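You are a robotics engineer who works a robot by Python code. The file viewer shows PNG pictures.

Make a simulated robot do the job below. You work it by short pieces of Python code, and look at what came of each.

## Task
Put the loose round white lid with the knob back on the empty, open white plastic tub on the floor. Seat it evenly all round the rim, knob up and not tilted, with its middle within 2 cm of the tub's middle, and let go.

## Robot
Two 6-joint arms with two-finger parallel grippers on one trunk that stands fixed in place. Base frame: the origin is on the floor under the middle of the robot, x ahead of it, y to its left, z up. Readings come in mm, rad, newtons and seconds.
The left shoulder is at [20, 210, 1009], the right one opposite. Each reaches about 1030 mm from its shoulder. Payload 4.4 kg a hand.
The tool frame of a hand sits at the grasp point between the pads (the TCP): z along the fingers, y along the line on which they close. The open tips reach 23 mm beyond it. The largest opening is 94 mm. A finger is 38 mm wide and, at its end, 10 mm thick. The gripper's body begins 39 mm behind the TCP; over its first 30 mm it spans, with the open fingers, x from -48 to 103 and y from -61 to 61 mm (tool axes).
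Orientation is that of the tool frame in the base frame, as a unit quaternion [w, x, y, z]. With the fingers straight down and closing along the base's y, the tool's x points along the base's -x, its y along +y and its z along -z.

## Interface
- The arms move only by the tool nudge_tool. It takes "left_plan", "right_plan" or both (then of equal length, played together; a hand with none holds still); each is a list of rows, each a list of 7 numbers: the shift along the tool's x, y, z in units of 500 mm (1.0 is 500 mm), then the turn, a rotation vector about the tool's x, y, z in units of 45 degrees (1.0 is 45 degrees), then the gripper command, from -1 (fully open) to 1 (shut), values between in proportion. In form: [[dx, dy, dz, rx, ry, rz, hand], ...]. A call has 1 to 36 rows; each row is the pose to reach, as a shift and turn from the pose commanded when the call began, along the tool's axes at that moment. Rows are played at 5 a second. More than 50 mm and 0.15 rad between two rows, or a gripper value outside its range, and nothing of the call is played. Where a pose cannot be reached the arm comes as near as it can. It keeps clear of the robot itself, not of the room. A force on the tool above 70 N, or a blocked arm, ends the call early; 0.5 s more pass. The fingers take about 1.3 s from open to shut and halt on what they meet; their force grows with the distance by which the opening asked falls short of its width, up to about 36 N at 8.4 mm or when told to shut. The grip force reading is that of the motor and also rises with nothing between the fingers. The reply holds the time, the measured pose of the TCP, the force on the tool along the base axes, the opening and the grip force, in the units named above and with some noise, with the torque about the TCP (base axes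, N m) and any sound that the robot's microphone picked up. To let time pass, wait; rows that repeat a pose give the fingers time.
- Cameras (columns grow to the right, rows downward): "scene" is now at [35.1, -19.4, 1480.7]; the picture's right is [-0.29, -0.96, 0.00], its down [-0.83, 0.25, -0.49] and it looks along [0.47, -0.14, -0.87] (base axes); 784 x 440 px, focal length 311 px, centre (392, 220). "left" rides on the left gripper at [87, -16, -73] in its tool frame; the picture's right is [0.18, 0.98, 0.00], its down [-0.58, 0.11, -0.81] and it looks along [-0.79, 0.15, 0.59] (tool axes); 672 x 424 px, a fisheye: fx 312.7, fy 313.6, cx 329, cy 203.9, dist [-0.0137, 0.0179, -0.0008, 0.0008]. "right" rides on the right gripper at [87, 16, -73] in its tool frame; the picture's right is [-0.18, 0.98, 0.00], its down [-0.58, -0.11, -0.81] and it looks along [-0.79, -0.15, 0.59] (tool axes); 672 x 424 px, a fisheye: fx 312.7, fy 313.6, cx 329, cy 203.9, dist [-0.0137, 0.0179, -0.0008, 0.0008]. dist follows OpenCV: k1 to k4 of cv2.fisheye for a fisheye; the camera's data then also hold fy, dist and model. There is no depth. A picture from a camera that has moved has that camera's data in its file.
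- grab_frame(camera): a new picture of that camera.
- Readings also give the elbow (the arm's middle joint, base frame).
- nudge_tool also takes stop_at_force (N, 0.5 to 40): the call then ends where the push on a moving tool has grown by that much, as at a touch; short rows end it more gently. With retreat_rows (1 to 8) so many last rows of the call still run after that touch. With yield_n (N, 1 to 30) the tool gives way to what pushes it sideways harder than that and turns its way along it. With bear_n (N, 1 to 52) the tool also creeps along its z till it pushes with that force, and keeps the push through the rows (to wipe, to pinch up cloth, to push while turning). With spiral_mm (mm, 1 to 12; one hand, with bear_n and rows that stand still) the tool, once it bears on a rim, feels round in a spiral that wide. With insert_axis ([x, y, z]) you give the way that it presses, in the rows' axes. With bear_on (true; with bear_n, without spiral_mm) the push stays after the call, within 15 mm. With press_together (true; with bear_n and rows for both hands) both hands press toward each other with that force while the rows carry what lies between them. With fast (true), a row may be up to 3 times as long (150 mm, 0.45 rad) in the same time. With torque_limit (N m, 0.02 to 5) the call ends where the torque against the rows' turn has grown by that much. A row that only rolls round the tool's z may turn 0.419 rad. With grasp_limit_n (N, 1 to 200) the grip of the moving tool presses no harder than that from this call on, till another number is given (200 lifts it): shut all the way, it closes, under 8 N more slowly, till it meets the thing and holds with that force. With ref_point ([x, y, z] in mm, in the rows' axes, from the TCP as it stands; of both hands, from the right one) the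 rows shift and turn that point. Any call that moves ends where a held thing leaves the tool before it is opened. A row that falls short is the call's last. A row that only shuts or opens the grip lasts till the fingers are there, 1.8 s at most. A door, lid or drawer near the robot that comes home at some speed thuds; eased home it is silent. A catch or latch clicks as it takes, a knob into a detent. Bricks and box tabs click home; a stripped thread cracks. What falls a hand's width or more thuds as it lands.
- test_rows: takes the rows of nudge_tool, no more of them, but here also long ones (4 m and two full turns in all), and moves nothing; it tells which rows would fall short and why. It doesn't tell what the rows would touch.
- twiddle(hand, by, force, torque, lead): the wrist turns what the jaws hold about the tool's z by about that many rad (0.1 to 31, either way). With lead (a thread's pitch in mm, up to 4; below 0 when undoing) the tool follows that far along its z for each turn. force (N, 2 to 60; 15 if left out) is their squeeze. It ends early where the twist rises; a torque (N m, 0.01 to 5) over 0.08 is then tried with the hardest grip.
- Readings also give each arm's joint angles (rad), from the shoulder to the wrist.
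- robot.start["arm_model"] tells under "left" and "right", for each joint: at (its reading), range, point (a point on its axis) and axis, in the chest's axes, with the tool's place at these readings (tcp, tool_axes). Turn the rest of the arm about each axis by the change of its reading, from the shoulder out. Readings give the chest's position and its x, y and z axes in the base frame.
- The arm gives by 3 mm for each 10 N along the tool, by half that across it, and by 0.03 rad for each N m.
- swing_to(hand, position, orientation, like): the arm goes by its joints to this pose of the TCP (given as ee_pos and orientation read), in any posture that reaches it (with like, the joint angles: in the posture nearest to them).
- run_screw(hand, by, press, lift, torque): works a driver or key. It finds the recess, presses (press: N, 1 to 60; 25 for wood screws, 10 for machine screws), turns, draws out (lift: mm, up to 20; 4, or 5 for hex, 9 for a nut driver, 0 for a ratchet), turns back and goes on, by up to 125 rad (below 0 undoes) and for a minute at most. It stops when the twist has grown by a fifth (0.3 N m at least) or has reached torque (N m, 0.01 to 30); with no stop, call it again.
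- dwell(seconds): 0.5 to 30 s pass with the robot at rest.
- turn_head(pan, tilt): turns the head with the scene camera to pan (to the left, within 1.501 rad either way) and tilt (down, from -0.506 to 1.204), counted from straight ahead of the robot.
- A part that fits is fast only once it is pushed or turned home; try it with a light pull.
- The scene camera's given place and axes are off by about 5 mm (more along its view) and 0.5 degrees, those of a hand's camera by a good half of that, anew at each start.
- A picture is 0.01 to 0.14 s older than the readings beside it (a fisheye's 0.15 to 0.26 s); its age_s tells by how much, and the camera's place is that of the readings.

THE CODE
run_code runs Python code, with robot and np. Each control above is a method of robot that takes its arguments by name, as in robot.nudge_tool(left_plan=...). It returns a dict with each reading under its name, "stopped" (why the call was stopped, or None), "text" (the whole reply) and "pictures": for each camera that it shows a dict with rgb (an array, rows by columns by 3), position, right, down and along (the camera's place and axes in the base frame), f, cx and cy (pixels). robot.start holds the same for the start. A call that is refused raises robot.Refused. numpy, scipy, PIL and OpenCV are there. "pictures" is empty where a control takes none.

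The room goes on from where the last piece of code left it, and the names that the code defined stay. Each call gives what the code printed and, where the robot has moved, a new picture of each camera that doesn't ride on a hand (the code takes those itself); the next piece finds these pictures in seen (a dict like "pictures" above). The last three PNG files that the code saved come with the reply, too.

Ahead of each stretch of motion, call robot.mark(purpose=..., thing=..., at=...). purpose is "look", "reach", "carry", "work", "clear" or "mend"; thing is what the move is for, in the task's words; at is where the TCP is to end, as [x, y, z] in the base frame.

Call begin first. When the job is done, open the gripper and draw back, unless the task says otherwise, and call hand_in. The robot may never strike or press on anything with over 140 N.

Request:
begin()

```text
The code runs in /workdir/runs/start0.
time_s: 0.0
left_ee_pos: [611.6, 272.8, 1017.2]
left_orientation: [0.0, 0.0, 1.0, 0.0]
left_ft_force: [0.3, -1.5, 0.1]
left_torque: [0.01, 0.02, -0.01]
left_width: 93.9
left_grasp_force: 0.0
left_joint angles: [-0.115, 0.508, 0.0, 1.789, -0.436, 0.934, 0.394]
left_elbow: [277.9, 312.8, 1380.2]
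right_ee_pos: [538.7, -278.8, 991.8]
right_orientation: [-0.001, 0.001, 1.0, 0.0]
right_ft_force: [0.7, 0.4, 0.1]
right_torque: [-0.05, 0.03, 0.0]
right_width: 94.1
right_grasp_force: 0.1
right_joint angles: [-0.099, 0.408, 0.0, 2.053, -0.504, 0.784, 0.478]
right_elbow: [240.3, -329.3, 1401.7]
chest position: [0.1, 0.1, 1008.5]
chest axes: [[1.0, 0.0, 0.0], [0.0, 1.0, 0.0], [0.0, 0.0, 1.0]]
head pan, tilt: [-0.29, 1.054]
at 0 s; pictures: scene
```

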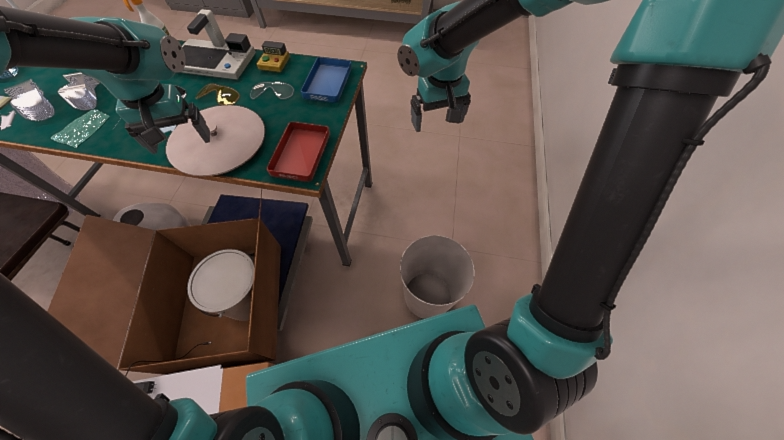

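```python
from PIL import Image
import cv2, json
print(robot.start.keys())
print(robot.start['arm_model'])
P={}
for c in ['scene','left','right']:
    r=robot.grab_frame(camera=c)
    p=r['pictures'][c]; P[c]=p
    print(c,{k:v for k,v in p.items() if k!='rgb'})
    im=Image.fromarray(p['rgb']); im.resize((im.width*2,im.height*2),Image.LANCZOS).save(f'{c}0.png')
```

```text
dict_keys(['stopped', 'text', 'time_s', 'left_ee_pos', 'left_orientation', 'left_ft_force', 'left_torque', 'left_width', 'left_grasp_force', 'left_joint angles', 'left_elbow', 'right_ee_pos', 'right_orientation', 'right_ft_force', 'right_torque', 'right_width', 'right_grasp_force', 'right_joint angles', 'right_elbow', 'chest position', 'chest axes', 'head pan, tilt', 'pictures', 'arm_model'])
{'left': {'at': [-0.11572, 0.50876, 0.0, 1.78826, -0.43703, 0.93427, 0.39375], 'range': [[-2.25147, 2.25147], [-1.46608, 2.05949], [0.0, 0.0], [0.03491, 2.56563], [-2.86234, 2.86234], [-2.00713, 2.00713], [-3.00197, 3.00197]], 'point': [[20.0, 148.4, -167.7], [20.0, 209.6, 0.0], [87.9, 244.2, 117.8], [281.8, 314.2, 375.3], [396.9, 285.2, 334.8], [611.1, 272.6, 185.1], [611.1, 272.6, 115.1]], 'axis': [[0.0, 0.3429, 0.9394], [0.1154, 0.9331, -0.3406], [0.0, 0.0, 0.0], [0.1154, 0.9331, -0.3406], [-0.7427, 0.3088, 0.5942], [0.3838, 0.9234, -0.0002], [-0.0002, 0.0003, 1.0]], 'slides': [False, False, False, False, False, False, False], 'tcp': [611.1, 272.6, 8.1], 'tool_axes': [[-1.0, 0.0002, -0.0002], [0.0002, 1.0, -0.0003], [0.0002, -0.0003, -1.0]]}, 'right': {'at': [-0.10001, 0.40806, 0.0, 2.05198, -0.50405, 0.78435, 0.47874], 'range': [[-2.25147, 2.25147], [-1.46608, 2.05949], [0.0, 0.0], [0.03491, 2.56563], [-2.86234, 2.86234], [-2.00713, 2.00713], [-3.00197, 3.00197]], 'point': [[20.0, -148.4, -167.7], [20.0, -209.6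, 0.0], [75.4, -248.6, 122.9], [242.1, -330.3, 395.6], [348.1, -297.6, 337.0], [538.5, -278.3, 158.7], [538.5, -278.3, 88.7]], 'axis': [[0.0, 0.3429, -0.9394], [-0.0999, 0.9347, 0.3412], [0.0, 0.0, 0.0], [-0.0999, 0.9347, 0.3412], [0.627, 0.3254, -0.7078], [-0.4606, 0.8876, 0.0], [0.0, 0.0, -1.0]], 'slides': [False, False, False, False, False, False, False], 'tcp': [538.5, -278.3, -18.3], 'tool_axes': [[-1.0, 0.0, 0.0], [0.0, 1.0, 0.0], [0.0, 0.0, -1.0]]}}
scene {'position': array([  35.1,  -19.4, 1480.7]), 'right': array([-0.2851, -0.9585,  0.    ]), 'down': array([-0.8338,  0.248 , -0.4932]), 'along': array([ 0.4727, -0.1406, -0.8699]), 'f': 311.0, 'cx': 392.0, 'cy': 220.0, 'age_s': 0.109}
left {'position': array([ 523.3,  256. , 1089.9]), 'right': array([-1.826e-01,  9.831e-01,  5.000e-04]), 'down': array([0.5805, 0.1075, 0.8072]), 'along': array([ 0.7936,  0.1477, -0.5904]), 'f': 312.7, 'cx': 329.0, 'cy': 203.9, 'fy': 313.6, 'dist': array([-0.0137,  0.0179, -0.0008,  0.0008]), 'model': 'fisheye', 'age_s': 0.19}
right {'position': array([ 451.2, -262.5, 1064.6]), 'right': array([1.833e-01, 9.830e-01, 5.000e-04]), 'down': array([ 0.5815, -0.1089,  0.8062]), 'along': array([ 0.7926, -0.1474, -0.5916]), 'f': 312.7, 'cx': 329.0, 'cy': 203.9, 'fy': 313.6, 'dist': array([-0.0137,  0.0179, -0.0008,  0.0008]), 'model': 'fisheye', 'age_s': 0.16}
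at 0 s; pictures: scene0.png, left0.png, right0.png
```

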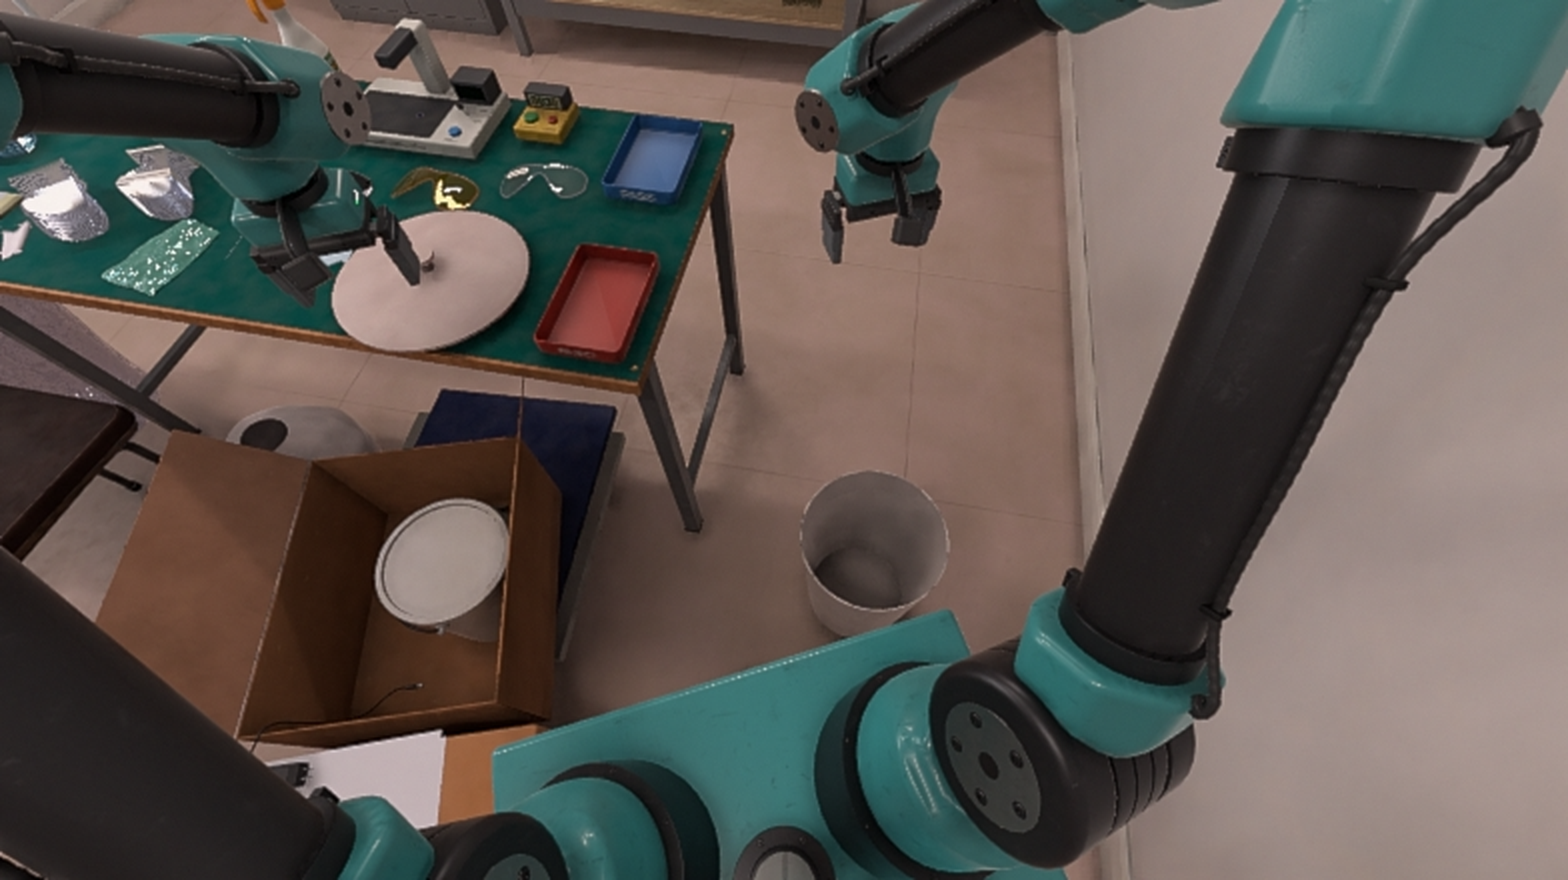

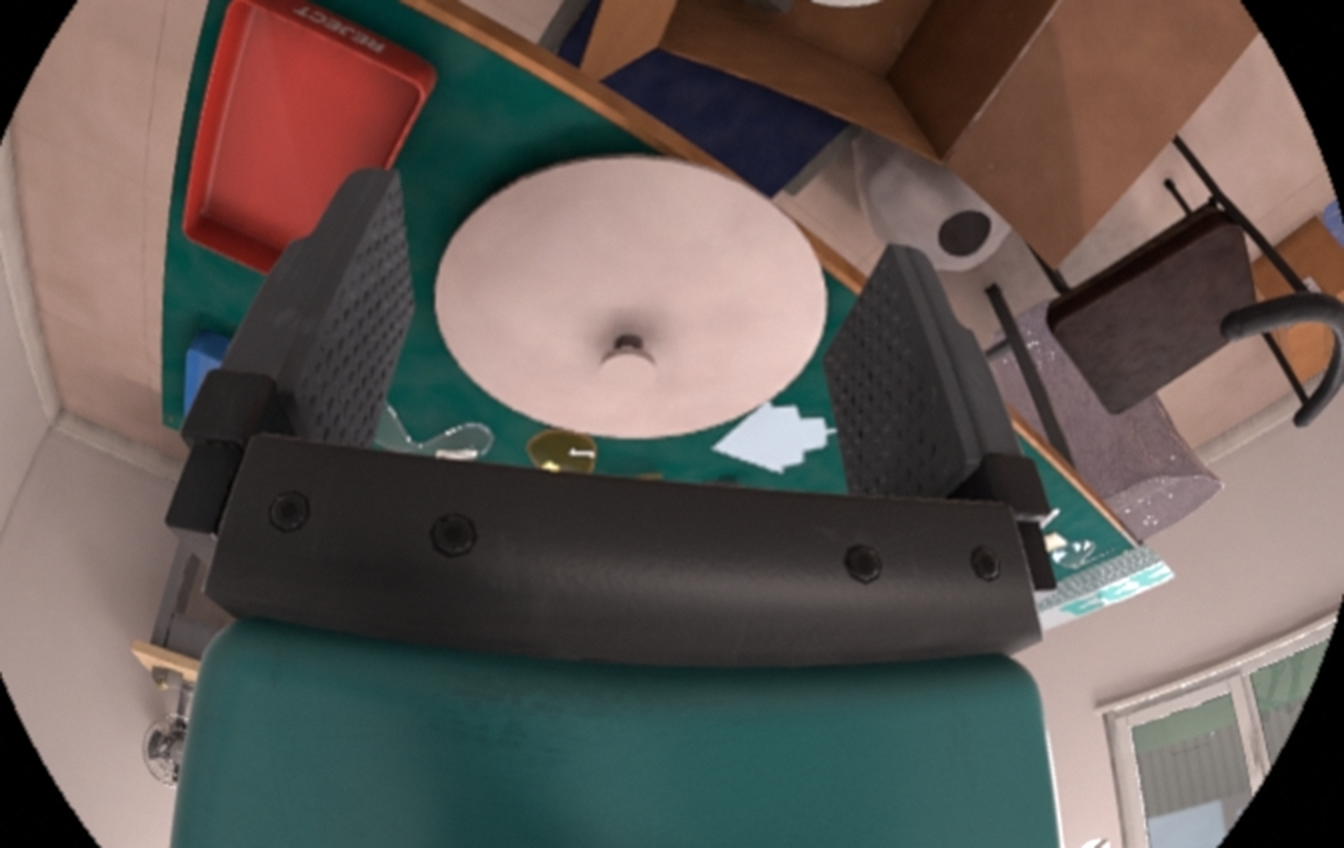

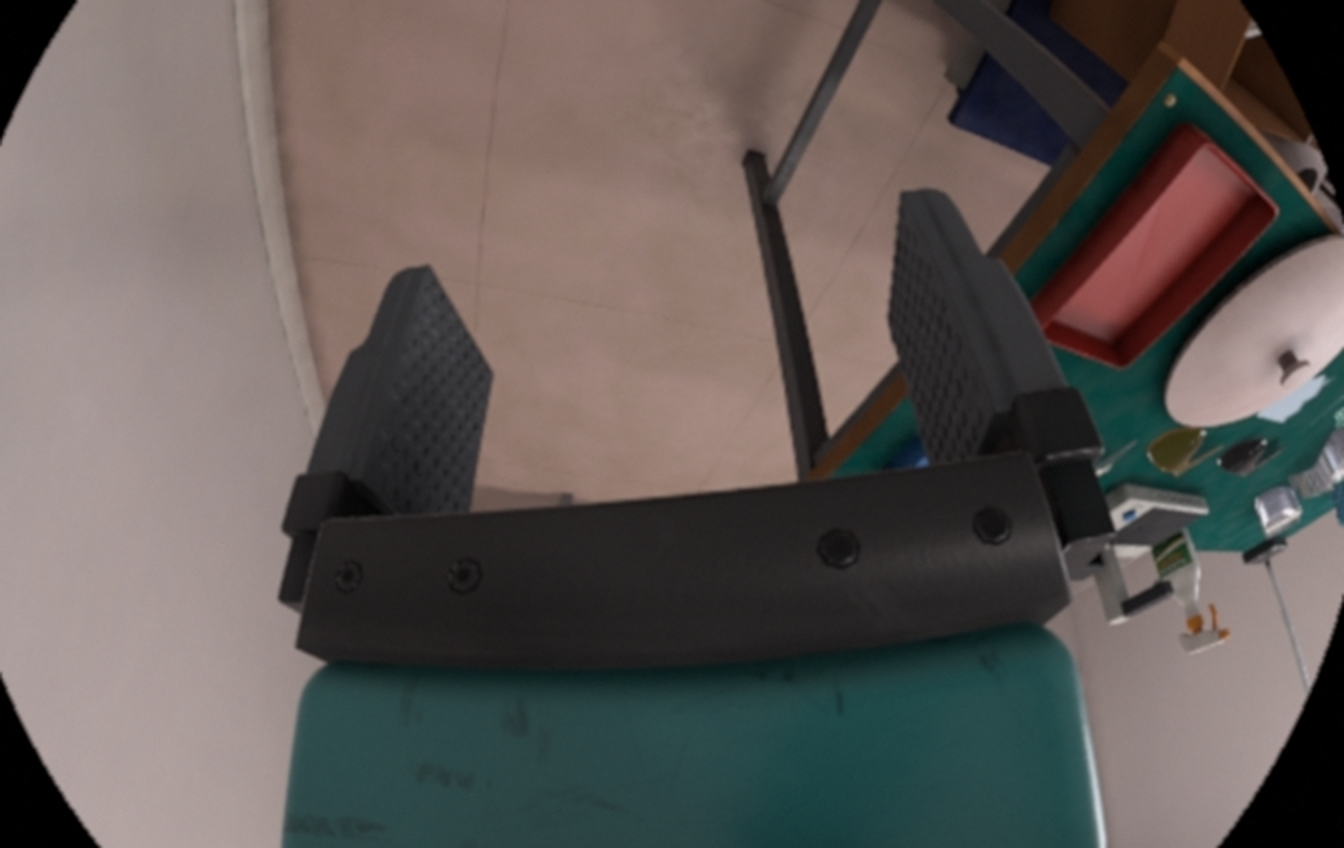

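```python
def ray(p,u,v):
    if p.get('model')=='fisheye':
        K=np.array([[p['f'],0,p['cx']],[0,p['fy'],p['cy']],[0,0,1.]])
        xd=(u-p['cx'])/p['f']; yd=(v-p['cy'])/p['fy']
        td=np.hypot(xd,yd); k=p['dist']; t=td
        for _ in range(20):
            t2=t*t
            t=t-(t*(1+k[0]*t2+k[1]*t2**2+k[2]*t2**3+k[3]*t2**4)-td)/(1+3*k[0]*t2+5*k[1]*t2**2+7*k[2]*t2**3+9*k[3]*t2**4)
        s=np.sin(t)/max(td,1e-9)
        d=np.array([xd*s,yd*s,np.cos(t)])
    else:
        d=np.array([(u-p['cx'])/p['f'],(v-p['cy'])/p['f'],1.])
    w=d[0]*np.array(p['right'])+d[1]*np.array(p['down'])+d[2]*np.array(p['along'])
    return w/np.linalg.norm(w)
def proj(p,X):
    X=np.atleast_2d(X)-np.array(p['position'])
    x=X@np.array(p['right']);y=X@np.array(p['down']);z=X@np.array(p['along'])
    if p.get('model')=='fisheye':
        r=np.hypot(x,y);t=np.arctan2(r,z);k=p['dist'];t2=t*t
        td=t*(1+k[0]*t2+k[1]*t2**2+k[2]*t2**3+k[3]*t2**4)
        return np.stack([p['cx']+p['f']*td*x/np.maximum(r,1e-9),p['cy']+p['fy']*td*y/np.maximum(r,1e-9)],1)
    return np.stack([p['cx']+p['f']*x/z,p['cy']+p['f']*y/z],1)
def onz(p,u,v,z):
    d=ray(p,u,v);o=np.array(p['position']);return o+d*(z-o[2])/d[2]
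def tri(obs):
    A=np.zeros((3,3));b=np.zeros(3)
    for p,u,v in obs:
        d=ray(p,u,v);M=np.eye(3)-np.outer(d,d);A+=M;b+=M@np.array(p['position'])
    X=np.linalg.solve(A,b)
    return X,[ (proj(p,X)[0]-[u,v]).round(1) for p,u,v in obs]
from PIL import ImageDraw
def crop(p,box,s,name,pts=None,grid=True):
    im=Image.fromarray(p['rgb']).crop(box);im=im.resize((im.width*s,im.height*s),Image.BICUBIC)
    d=ImageDraw.Draw(im)
    if grid:
        st=10 if (box[2]-box[0])<160 else 20
        for u in range((box[0]//st+1)*st,box[2],st):
            x=(u-box[0]+.5)*s;d.line([x,0,x,8],fill='yellow');d.text((x+2,8),str(u),fill='yellow')
        for v in range((box[1]//st+1)*st,box[3],st):
            y=(v-box[1]+.5)*s;d.line([0,y,8,y],fill='yellow');d.text((10,y-5),str(v),fill='yellow')
    if pts is not None:
        for col,pp in pts:
            for u,v in pp:
                x=(u-box[0]+.5)*s;y=(v-box[1]+.5)*s;d.ellipse([x-1.2,y-1.2,x+1.2,y+1.2],fill=col)
    im.save(name)
crop(P['scene'],(150,90,290,190),8,'a.png')
crop(P['scene'],(380,220,500,330),8,'b.png')
crop(P['right'],(570,105,672,225),8,'c.png')
```

```text
at 0 s; pictures: a.png, b.png, c.png
```

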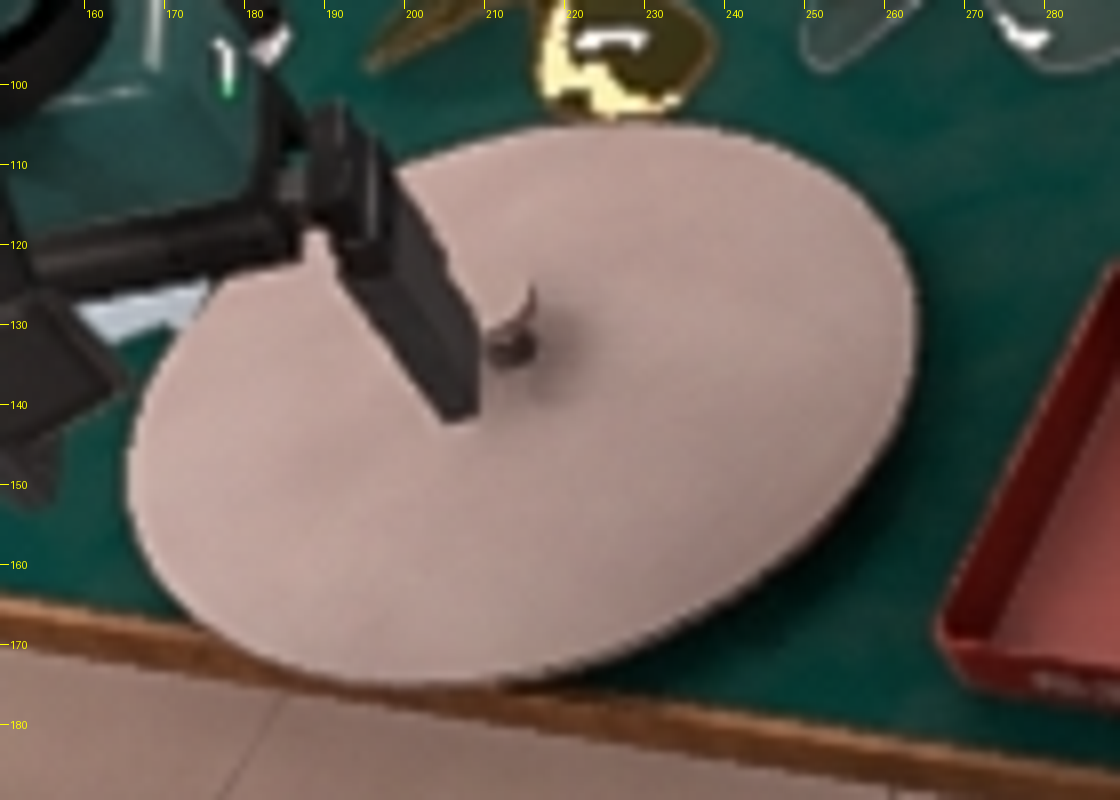

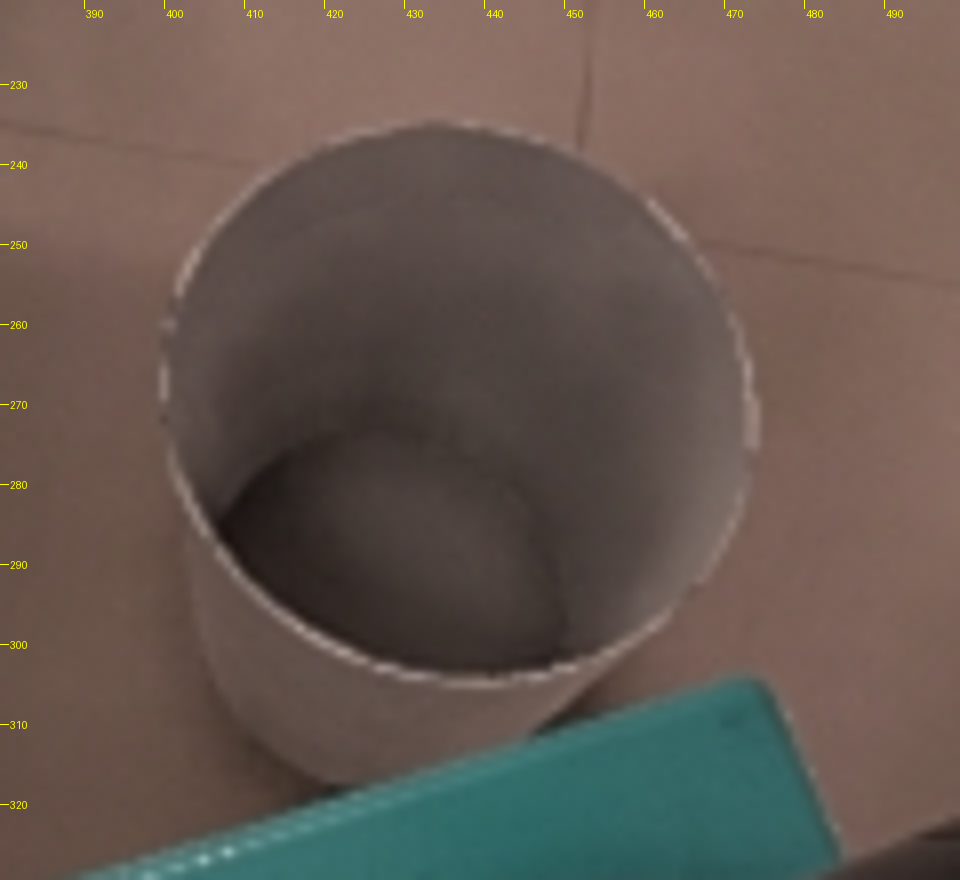

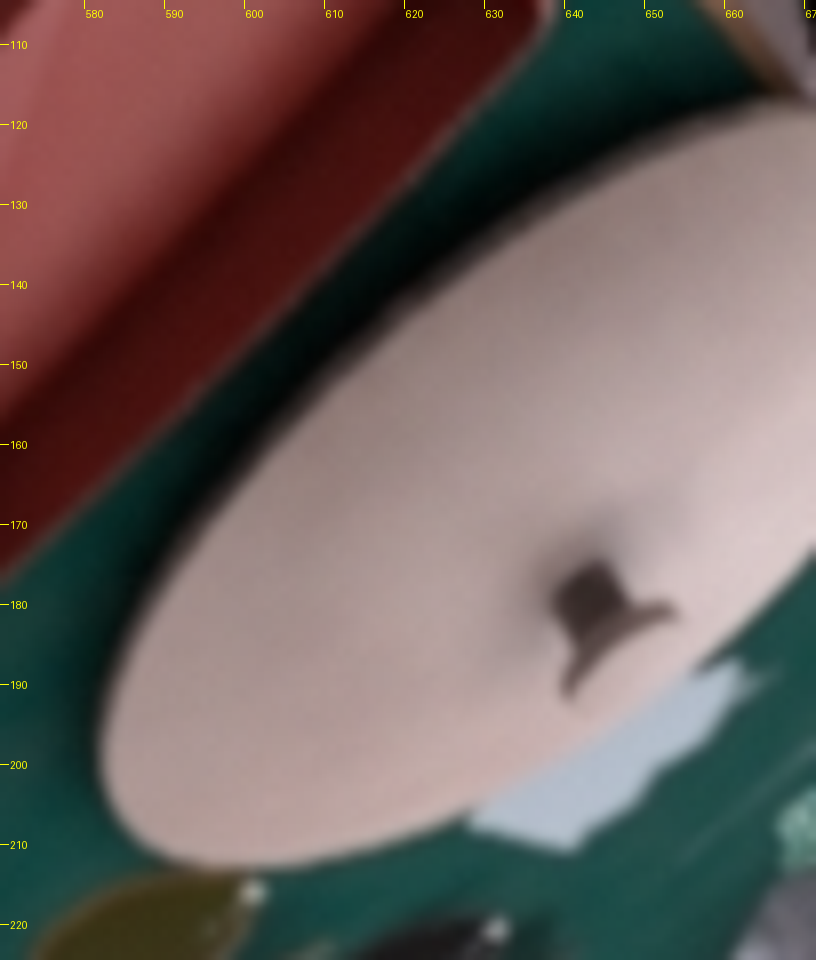

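```python
from scipy.optimize import least_squares
from scipy.ndimage import map_coordinates, gaussian_filter
print(tri([(P['scene'],213.5,133),(P['right'],641.5,178),(P['left'],314,173)]))
print(tri([(P['scene'],210.5,126),(P['right'],648,187.5),(P['left'],314,185.5)]))
def circ(c,r,n=90,a0=0,a1=2*np.pi):
    a=np.linspace(a0,a1,n,endpoint=False);return np.array(c)+r*np.stack([np.cos(a),np.sin(a),0*a],1)
def lid_edge(p,seed):
    im=p['rgb'].astype(int)
    m=((im[...,0]>105)&(im[...,0]>im[...,1]+5)&(im[...,0]<im[...,2]+55)&(im[...,1]<im[...,2]+18)).astype(np.uint8)
    n,l=cv2.connectedComponents(m,connectivity=4);mm=(l==l[seed[1],seed[0]]).astype(np.uint8)
    cs,_=cv2.findContours(mm,cv2.RETR_EXTERNAL,cv2.CHAIN_APPROX_NONE)
    return max(cs,key=len)[:,0,:].astype(float)
E={'scene':lid_edge(P['scene'],(230,140)),'left':lid_edge(P['left'],(310,120)),'right':lid_edge(P['right'],(620,180))}
crop(P['left'],(200,60,430,240),5,'a.png',[('red',E['left'])])
crop(P['left'],(285,155,345,210),16,'b.png')
crop(P['scene'],(150,90,290,190),8,'c.png',[('red',E['scene'])])
```

```text
(array([857.99411892, 299.33199814, 786.45996467]), [array([1.3, 0.2]), array([0.4, 1.4]), array([ 2.1, -0.9])])
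(array([856.13746663, 297.59289028, 812.78503278]), [array([0.6, 1. ]), array([0. , 1.8]), array([ 0.6, -0.4])])
at 0 s; pictures: a.png, b.png, c.png
```

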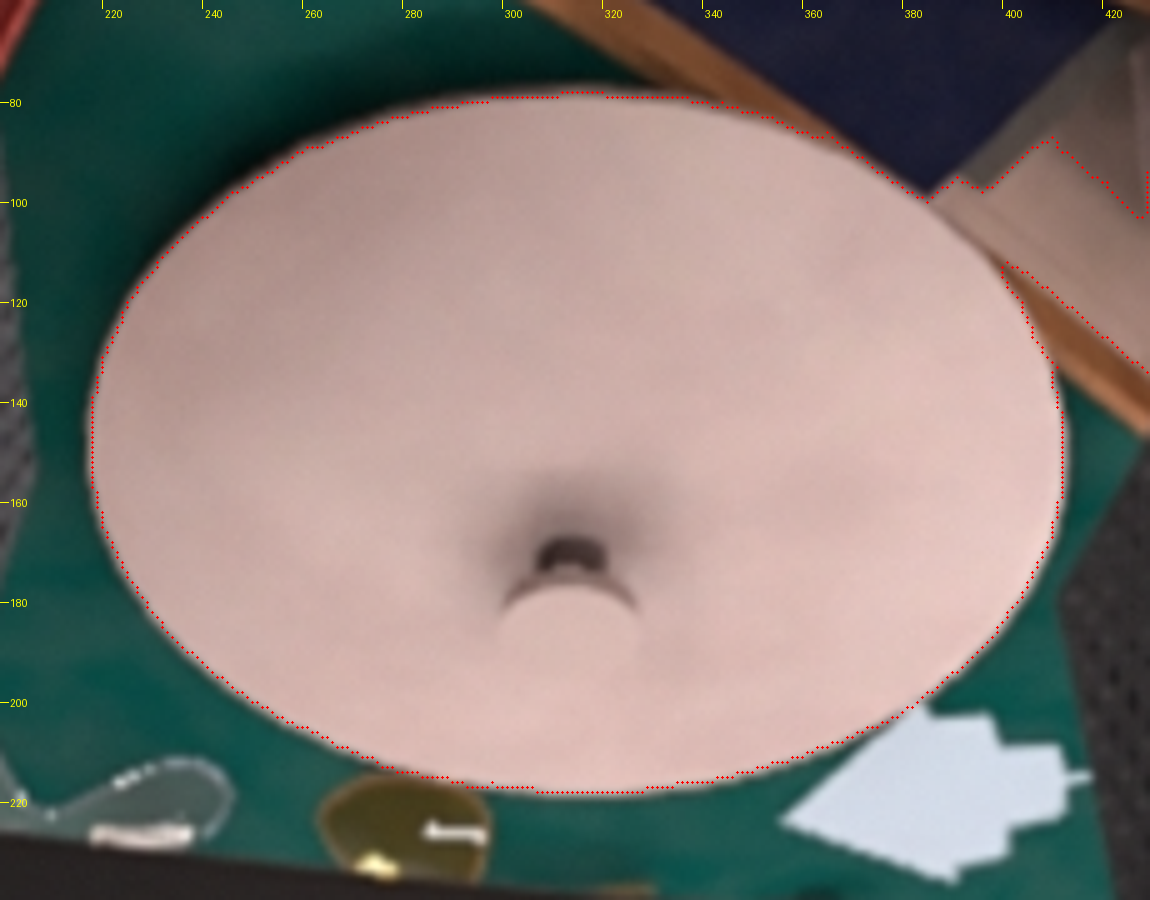

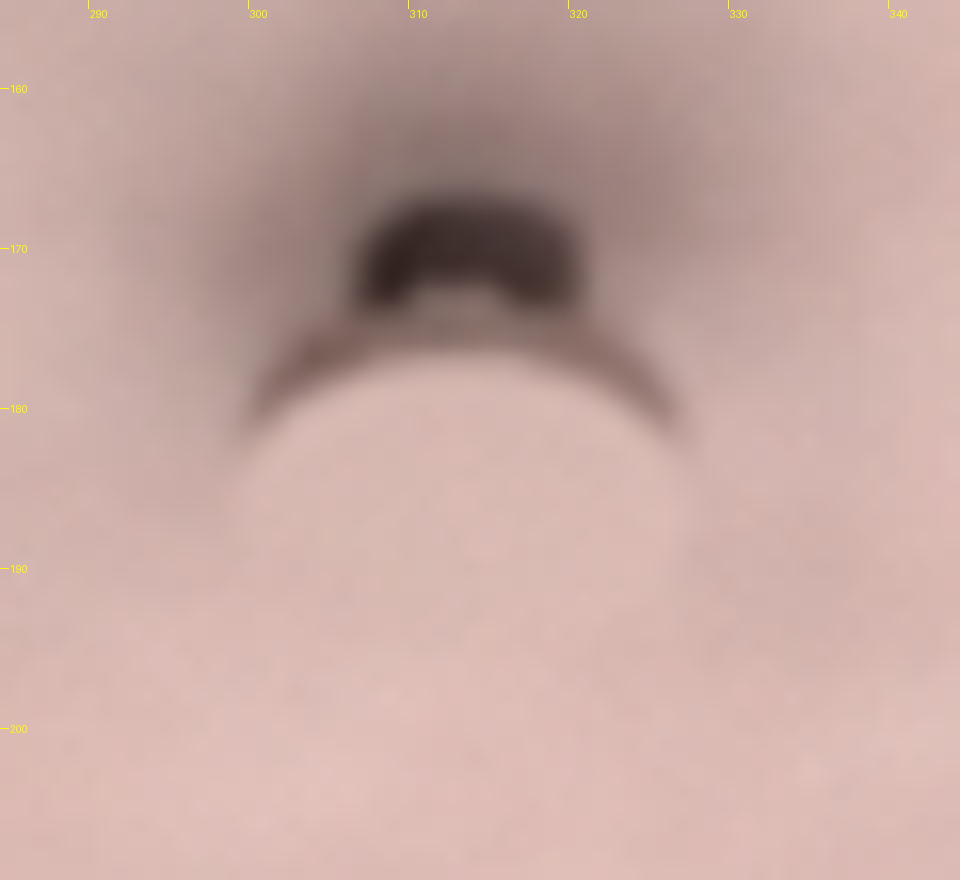

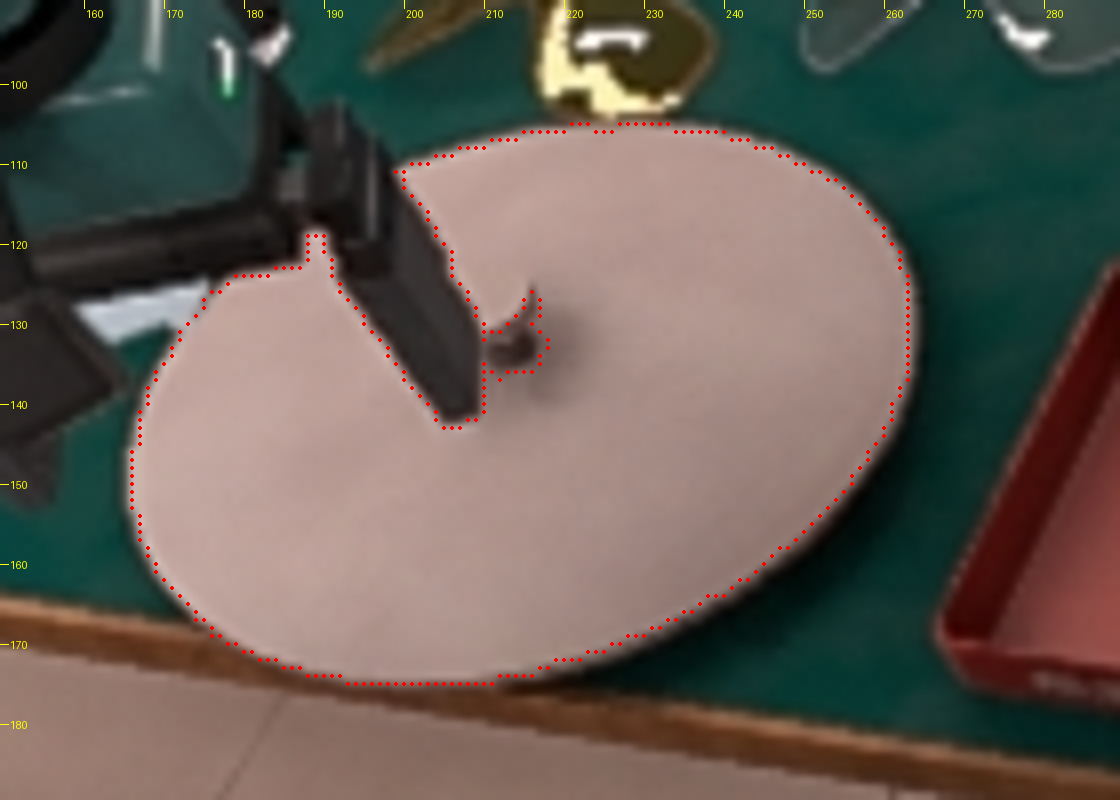

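```python
e=E['scene'];es=e[~((e[:,0]>174)&(e[:,0]<222)&(e[:,1]>109)&(e[:,1]<147))]
e=E['left'];el=e[(e[:,0]<382)|((e[:,1]>140)&(e[:,0]<415))]
e=E['right'];er=e[(e[:,0]<668)&(e[:,1]>118)]
def cres(p,pts,c,r):
    q=proj(p,circ(c,r,720))
    d=np.linalg.norm(pts[:,None]-q[None],axis=2);i=d.argmin(1)
    t=q[(i+1)%720]-q[i-1];t/=np.linalg.norm(t,axis=1)[:,None]
    return t[:,0]*(pts-q[i])[:,1]-t[:,1]*(pts-q[i])[:,0]
for use in (['scene','left','right'],['left','right'],['scene','right']):
    ee={'scene':es,'left':el,'right':er}
    s=least_squares(lambda x:np.concatenate([cres(P[k],ee[k],x[:3],x[3]) for k in use]),[857,298,770,140],loss='soft_l1',diff_step=1e-4)
    print(use,s.x.round(1),np.sqrt(np.mean(s.fun**2)))
rim=np.array([(435,123),(350,139),(280,173),(220,222),(186,270),(163,380),(178,480),(225,560),(300,627),(380,667),(470,683),(560,672),(640,637),(705,575),(745,490),(753,420),(742,345),(670,220),(560,145)])/8+[380-.5,220-.5]
for z in [250,300,330,360,400,450]:
    s=least_squares(lambda x:cres(P['scene'],rim,[x[0],x[1],z],x[2]),[350,-300,140],diff_step=1e-4)
    print(z,s.x.round(1),np.sqrt(np.mean(s.fun**2)))
bot=np.array([(222,522),(260,473),(320,438),(390,427),(460,447),(520,495),(555,560),(567,630)])/8+[380-.5,220-.5]
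s=least_squares(lambda x:cres(P['scene'],bot,[x[0],x[1],5],x[2]),[350,-300,110],diff_step=1e-4);print(s.x,s.fun.round(1))
bot2=np.vstack([bot,np.array([(250,735),(290,770),(330,787)])/8+[380-.5,220-.5]])
s=least_squares(lambda x:cres(P['scene'],bot2,[x[0],x[1],3],x[2]),[350,-300,110],diff_step=1e-4);print(s.x,s.fun.round(1))
for n,(u,v) in {'tabcorner':(320,194),'tabfar':(367,62),'tableft':(0,143),'red':(268,170)}.items(): print(n,onz(P['scene'],u,v,750).round())
for n,(u,v) in {'leg':(347,265),'wall':(541,270),'wall2':(530,20)}.items(): print(n,onz(P['scene'],u,v,0).round())
```

```text
['scene', 'left', 'right'] [855.1 296.8 771.8 144.4] 1.0345742123193475
['left', 'right'] [855.5 296.2 771.5 144.4] 0.7372407576559291
['scene', 'right'] [863.8 307.8 764.2 145.4] 0.4628934403277696
250 [ 429.9 -331.7  154.2] 0.19567818423264954
300 [ 413.9 -319.   147.9] 0.19567818423265523
330 [ 404.3 -311.4  144.1] 0.1956781842324503
360 [ 394.6 -303.8  140.4] 0.1956781842325059
400 [ 381.8 -293.6  135.4] 0.19567818423259337
450 [ 365.8 -280.9  129.1] 0.1956781842326171
[ 394.24013512 -305.15710038  107.9363457 ] [ 0.1 -0.1 -0.1  0.2  0.1 -0.  -0.3  0.2]
[ 390.74722167 -302.61590097  111.33668185] [-0.5 -0.3 -0.   0.5  0.4  0.1 -0.4 -0.3  0.1  0.3  0. ]
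tabcorner [572.  34. 750.]
tabfar [1120. -243.  750.]
tableft [1050.  964.  750.]
red [701. 167. 750.]
leg [654.  34.   0.]
wall [ 350. -893.   -0.]
wall2 [ 2399. -1963.     0.]
at 0 s; pictures: none, as the robot has not moved
```

```python
from scipy.spatial.transform import Rotation as Rot, Slerp
AM=robot.start['arm_model'];CH=np.array(robot.start['chest position'])
def fk(h,q):
    m=AM[h];R=np.eye(3);t=np.zeros(3);pts=[]
    for i in range(7):
        p=np.array(m['point'][i]);a=np.array(m['axis'][i]);pts.append(R@p+t+CH)
        if np.linalg.norm(a)>0:
            Ri=Rot.from_rotvec(a/np.linalg.norm(a)*(q[i]-m['at'][i])).as_matrix()
            t=t+R@(p-Ri@p);R=R@Ri
    return R@np.array(m['tcp'])+t+CH,R@np.array(m['tool_axes']).T,np.array(pts)
def ik(h,pos,R,q0):
    idx=[0,1,3,4,5,6];rg=np.array(AM[h]['range'])[idx]
    def f(x):
        q=np.zeros(7);q[idx]=x;p,Rr,_=fk(h,q)
        return np.r_[p-pos,300*Rot.from_matrix(Rr@R.T).as_rotvec()]
    s=least_squares(f,np.clip(np.array(q0)[idx],rg[:,0]+1e-4,rg[:,1]-1e-4),bounds=(rg[:,0],rg[:,1]))
    q=np.zeros(7);q[idx]=s.x;return q,np.linalg.norm(s.fun)
def q2R(q): return Rot.from_quat([q[1],q[2],q[3],q[0]]).as_matrix()
R0=np.diag([-1.,1,-1])
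def Ry(yaw): return Rot.from_euler('z',yaw,degrees=True).as_matrix()@R0
cmd={'p':np.array(robot.start['left_ee_pos'],float),'R':R0.copy()}
def rows(poses,g,c=None):
    c=c or cmd;out=[]
    for i,(p,R) in enumerate(poses):
        gi=g[i] if hasattr(g,'__len__') else g
        out.append([*(c['R'].T@(np.array(p)-c['p'])/500),*(Rot.from_matrix(c['R'].T@R).as_rotvec()/(np.pi/4)),gi])
    return [[float(x) for x in r] for r in out]
q=np.array(robot.start['left_joint angles'])
way=[([800,292,900],0),([856,297,860],0),([856,297,812],0),([850,295,890],0),([650,130,900],-15),([430,-60,870],-30),([390,-150,720],-40),([393,-280,520],-50),([393,-303,450],-50),([393,-303,390],-50)]
for p,y in way:
    q,e=ik('left',np.array(p,float),Ry(y),q);print(p,y,q.round(2),round(e,1),fk('left',q)[2][3].round())
print(fk('right',robot.start['right_joint angles'])[2].round())
print(robot.test_rows(left_plan=rows([(p,Ry(y)) for p,y in way],-1))['text'])
```

```text
[800, 292, 900] 0 [-0.01  1.02  0.    1.04 -0.39  1.11  0.2 ] 0.0 [ 441.  275. 1206.]
[856, 297, 860] 0 [ 0.01  1.3   0.    0.53 -0.36  1.33  0.08] 0.0 [ 481.  243. 1089.]
[856, 297, 812] 0 [ 0.03  1.35  0.    0.54 -0.37  1.27  0.09] 0.0 [ 485.  243. 1063.]
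[850, 295, 890] 0 [-0.01  1.23  0.    0.6  -0.36  1.33  0.1 ] 0.0 [ 475.  247. 1119.]
[650, 130, 900] -15 [-0.25  0.79  0.    1.74 -0.5   0.76  0.38] 0.0 [ 371.  227. 1320.]
[430, -60, 870] -30 [-0.69  0.78  0.    2.25 -0.69  0.43  0.84] 0.0 [ 297.   99. 1371.]
[390, -150, 720] -40 [-0.69  1.14  0.    2.2  -1.48  0.27  1.5 ] 0.0 [ 360.   -2. 1253.]
[393, -280, 520] -50 [-0.82  1.65  0.    1.64 -1.13  0.26  1.09] 0.0 [ 337. -134. 1050.]
[393, -303, 450] -50 [-0.84  1.83  0.    1.39 -0.89  0.3   0.87] 0.0 [ 315. -154.  974.]
[393, -303, 390] -50 [-0.82  1.96  0.    1.21 -0.82  0.33  0.77] 0.0 [ 303. -151.  909.]
[[  20. -148.  841.]
 [  20. -210. 1008.]
 [  75. -249. 1131.]
 [ 242. -330. 1404.]
 [ 348. -298. 1345.]
 [ 538. -279. 1167.]
 [ 538. -279. 1097.]]
every row is in reach
at 0 s; pictures: scene
```

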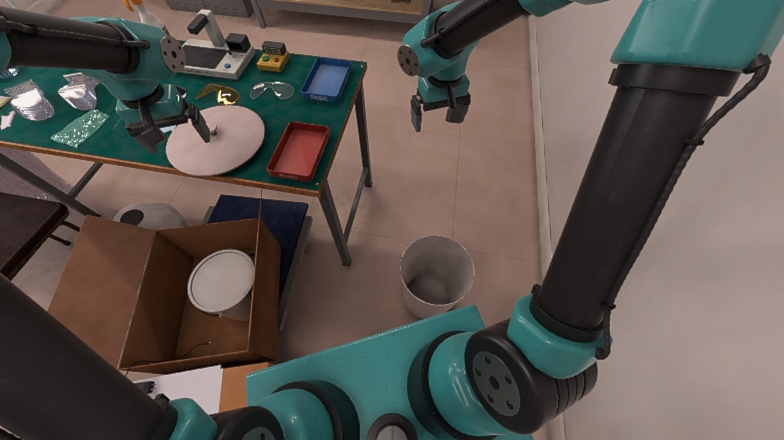

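```python
from scipy.interpolate import BSpline
from math import comb
def bez(ctrl,n,ease=True):
    ctrl=np.array(ctrl,float);k=len(ctrl)-1;t=np.linspace(0,1,600)
    B=sum(comb(k,i)*(t**i*(1-t)**(k-i))[:,None]*ctrl[i] for i in range(k+1))
    s=np.r_[0,np.cumsum(np.linalg.norm(np.diff(B,axis=0),axis=1))]
    u=np.arange(1,n+1)/n
    if ease:u=(1-np.cos(np.pi*u))/2
    return np.stack([np.interp(u*s[-1],s,B[:,j]) for j in range(3)],1),u
def go(poses,g,**kw):
    r=robot.nudge_tool(left_plan=rows(poses,g),**kw)
    if r['stopped'] is None: cmd['p']=np.array(poses[-1][0],float);cmd['R']=poses[-1][1]
    else: cmd['p']=np.array(r['left_ee_pos'],float);cmd['R']=q2R(r['left_orientation'])
    print('\n'.join(l for l in r['text'].split('\n') if not l.startswith(('right','chest','head'))))
    return r
def grab(c): return robot.grab_frame(camera=c)['pictures'][c]
# average several standing scene pictures while the tub is fully in view
S0=dict(P['scene']);S0['rgb']=np.mean([grab('scene')['rgb'].astype(float) for _ in range(8)],0).round().astype(np.uint8)
robot.mark(purpose='reach',thing='knob of the white lid',at=[855,297,813])
pp,u=bez([cmd['p'],[800,292,960],[855,297,868]],11)
r=go([(p,R0) for p in pp],list(-1+0.45*u))
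L1=grab('left');S1=grab('scene')
crop(L1,(160,0,500,260),4,'a.png',[('red',proj(L1,circ([855.5,296.5,812],19.5,40))),('blue',proj(L1,circ([855.5,296.2,771.5],144.4)))])
R1=grab('right');crop(R1,(570,125,672,265),7,'b.png')
```

```text
time_s: 2.9
left_ee_pos: [854.4, 297.3, 866.7]
left_orientation: [-0.002, 0.0, 1.0, -0.001]
left_ft_force: [0.2, 0.2, 0.5]
left_torque: [-0.04, -0.02, -0.03]
left_width: 72.1
left_grasp_force: 0.0
left_joint angles: [0.005, 1.288, 0.0, 0.532, -0.358, 1.34, 0.082]
left_elbow: [478.9, 243.2, 1093.5]
left joints allow a turn about the tool's z of: [2.967, -2.793]
at 3 s; pictures: scene, a.png, b.png
```

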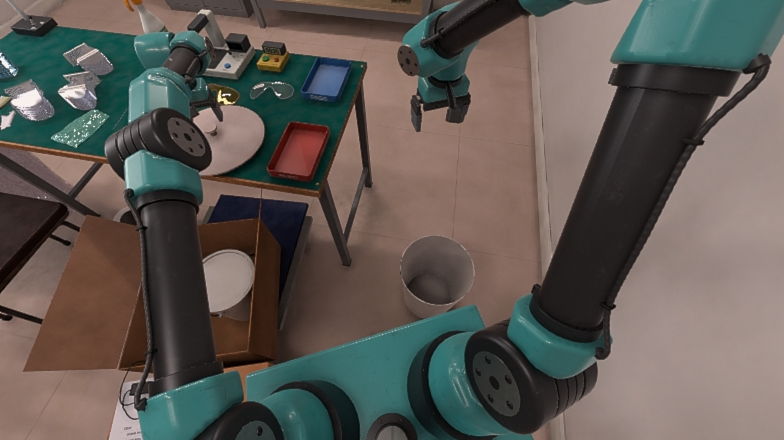

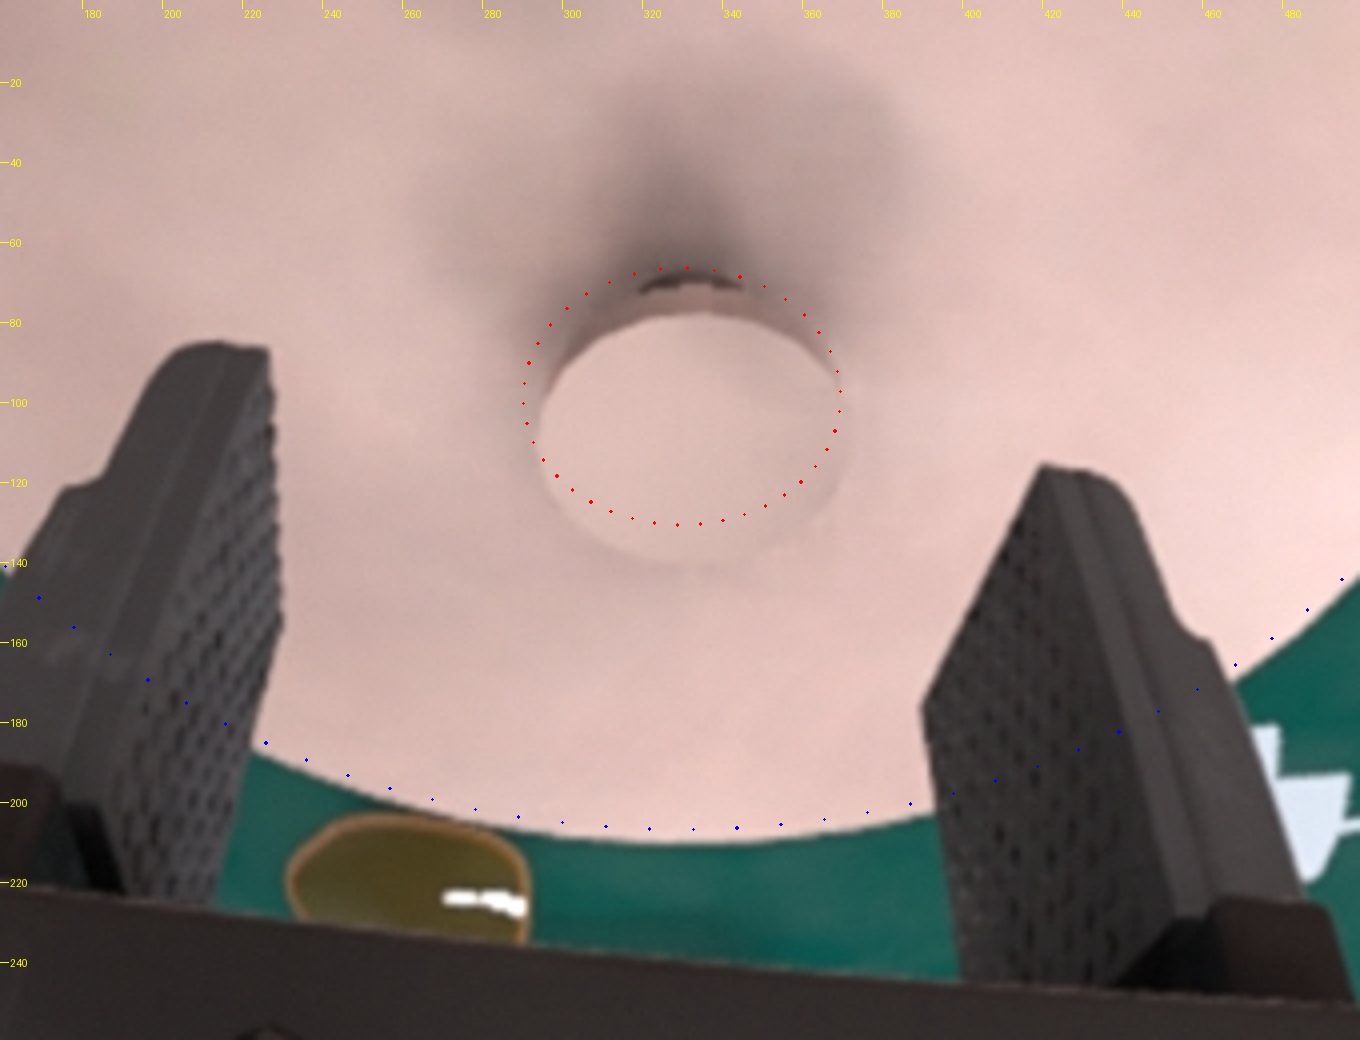

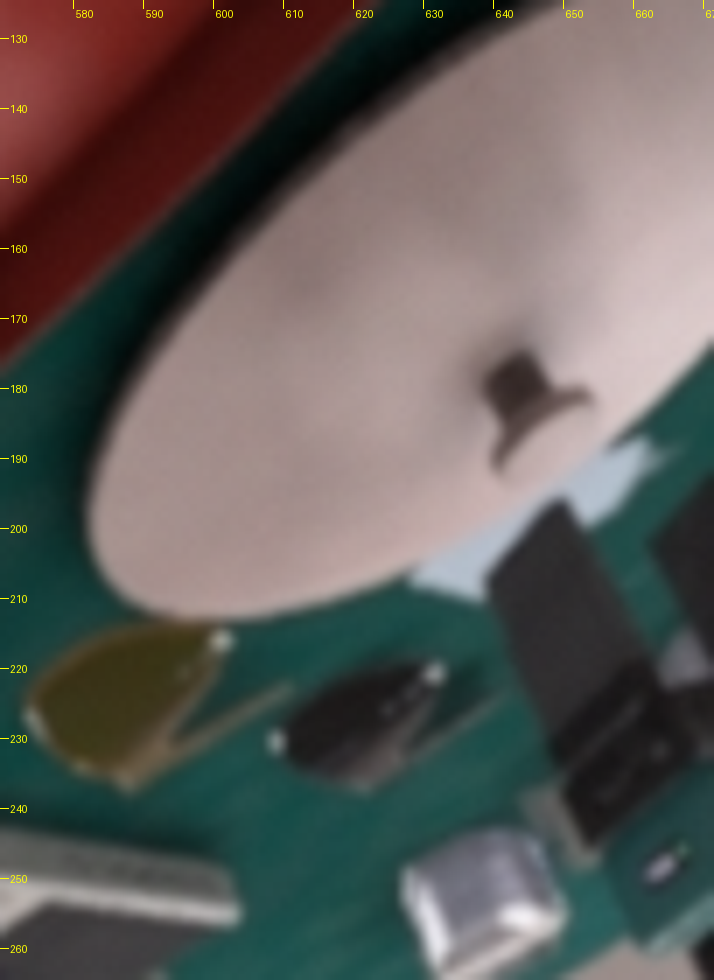

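```python
k1=np.array([(547,392),(565,362),(600,335),(650,317),(700,312),(750,317),(795,338),(830,370),(540,440),(560,505),(620,553),(690,567),(770,548),(830,495)])/4+[160-.5,-.5]
k0=np.array([(255,425),(300,392),(370,362),(460,350),(550,362),(620,392),(675,428)])/16+[285-.5,155-.5]
s=least_squares(lambda x:np.r_[cres(L1,k1,x[:3],x[3]),cres(P['left'],k0,x[:3],x[3])],[859,297,812,19.5],diff_step=1e-4);print(s.x,s.fun.round(1))
K=s.x
# stem foot, nearest point
st1=np.array([(640,288),(665,275),(690,271),(720,275),(742,285)])/4+[160-.5,-.5]
st0=np.array([(365,240),(400,207),(465,197),(540,207),(575,240)])/16+[285-.5,155-.5]
s=least_squares(lambda x:np.r_[cres(L1,st1,[K[0],K[1],x[0]],x[1]),cres(P['left'],st0,[K[0],K[1],x[0]],x[1])],[785,10],diff_step=1e-4);print(s.x,s.fun.round(1))
# finger tip corners as a check of the hand camera
Rm=q2R(r['left_orientation']);pm=np.array(r['left_ee_pos'])
for (u,v),y in [((268,348),-36),((284,622),-36),((1042,464),36),((921,708),36)]:
    d=Rm.T@ray(L1,u/4+159.5,v/4-.5);o=Rm.T@(L1['position']-pm)
    print((o+d*(23-o[2])/d[2]).round(1),(o+d*(y-o[1])/d[1]).round(1))
e1=lid_edge(L1,(330,180));e1=e1[(e1[:,1]>3)]
rr=np.abs(cres(L1,e1,[858,297,771],144.4));e1=e1[rr<6]
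s=least_squares(lambda x:np.r_[cres(L1,e1,x[:3],x[3]),cres(P['left'],el,x[:3],x[3])],[859,297,772,144.5],diff_step=1e-4,loss='soft_l1');print(s.x,np.sqrt(np.mean(s.fun**2)))
LID=s.x
crop(L1,(0,0,672,424),2,'a.png',[('blue',proj(L1,circ(s.x[:3],s.x[3])))])
crop(S1,(185,80,270,180),9,'b.png',[('blue',proj(S1,circ(s.x[:3],s.x[3]))),('red',proj(S1,circ(K[:3],K[3],20)))])
```

```text
[865.38752226 299.93187677 806.6404507   20.90436412] [-0.3  0.3  0.1 -0.3 -0.3  0.5  0.4  0.4 -1.4 -0.3  0.8  0.9  0.  -1.
  1.7  1.   0.5  0.1 -0.4 -0.9 -0.9]
[781.48592527  12.77082341] [-0.4  0.   0.1  0.  -0.1  1.   1.1  0.4 -0.1 -1.4]
[ 21.5 -43.7  23. ] [ 40.7 -36.   -5.4]
[-14.8 -43.3  23. ] [ 14.2 -36.   -4.5]
[21.4 30.8 23. ] [14.5 36.  33.2]
[-16.   30.8  23. ] [-27.   36.   33.4]
[862.19192726 298.51164742 766.45716632 148.25497446] 1.0968114096711408
at 3 s; pictures: a.png, b.png
```

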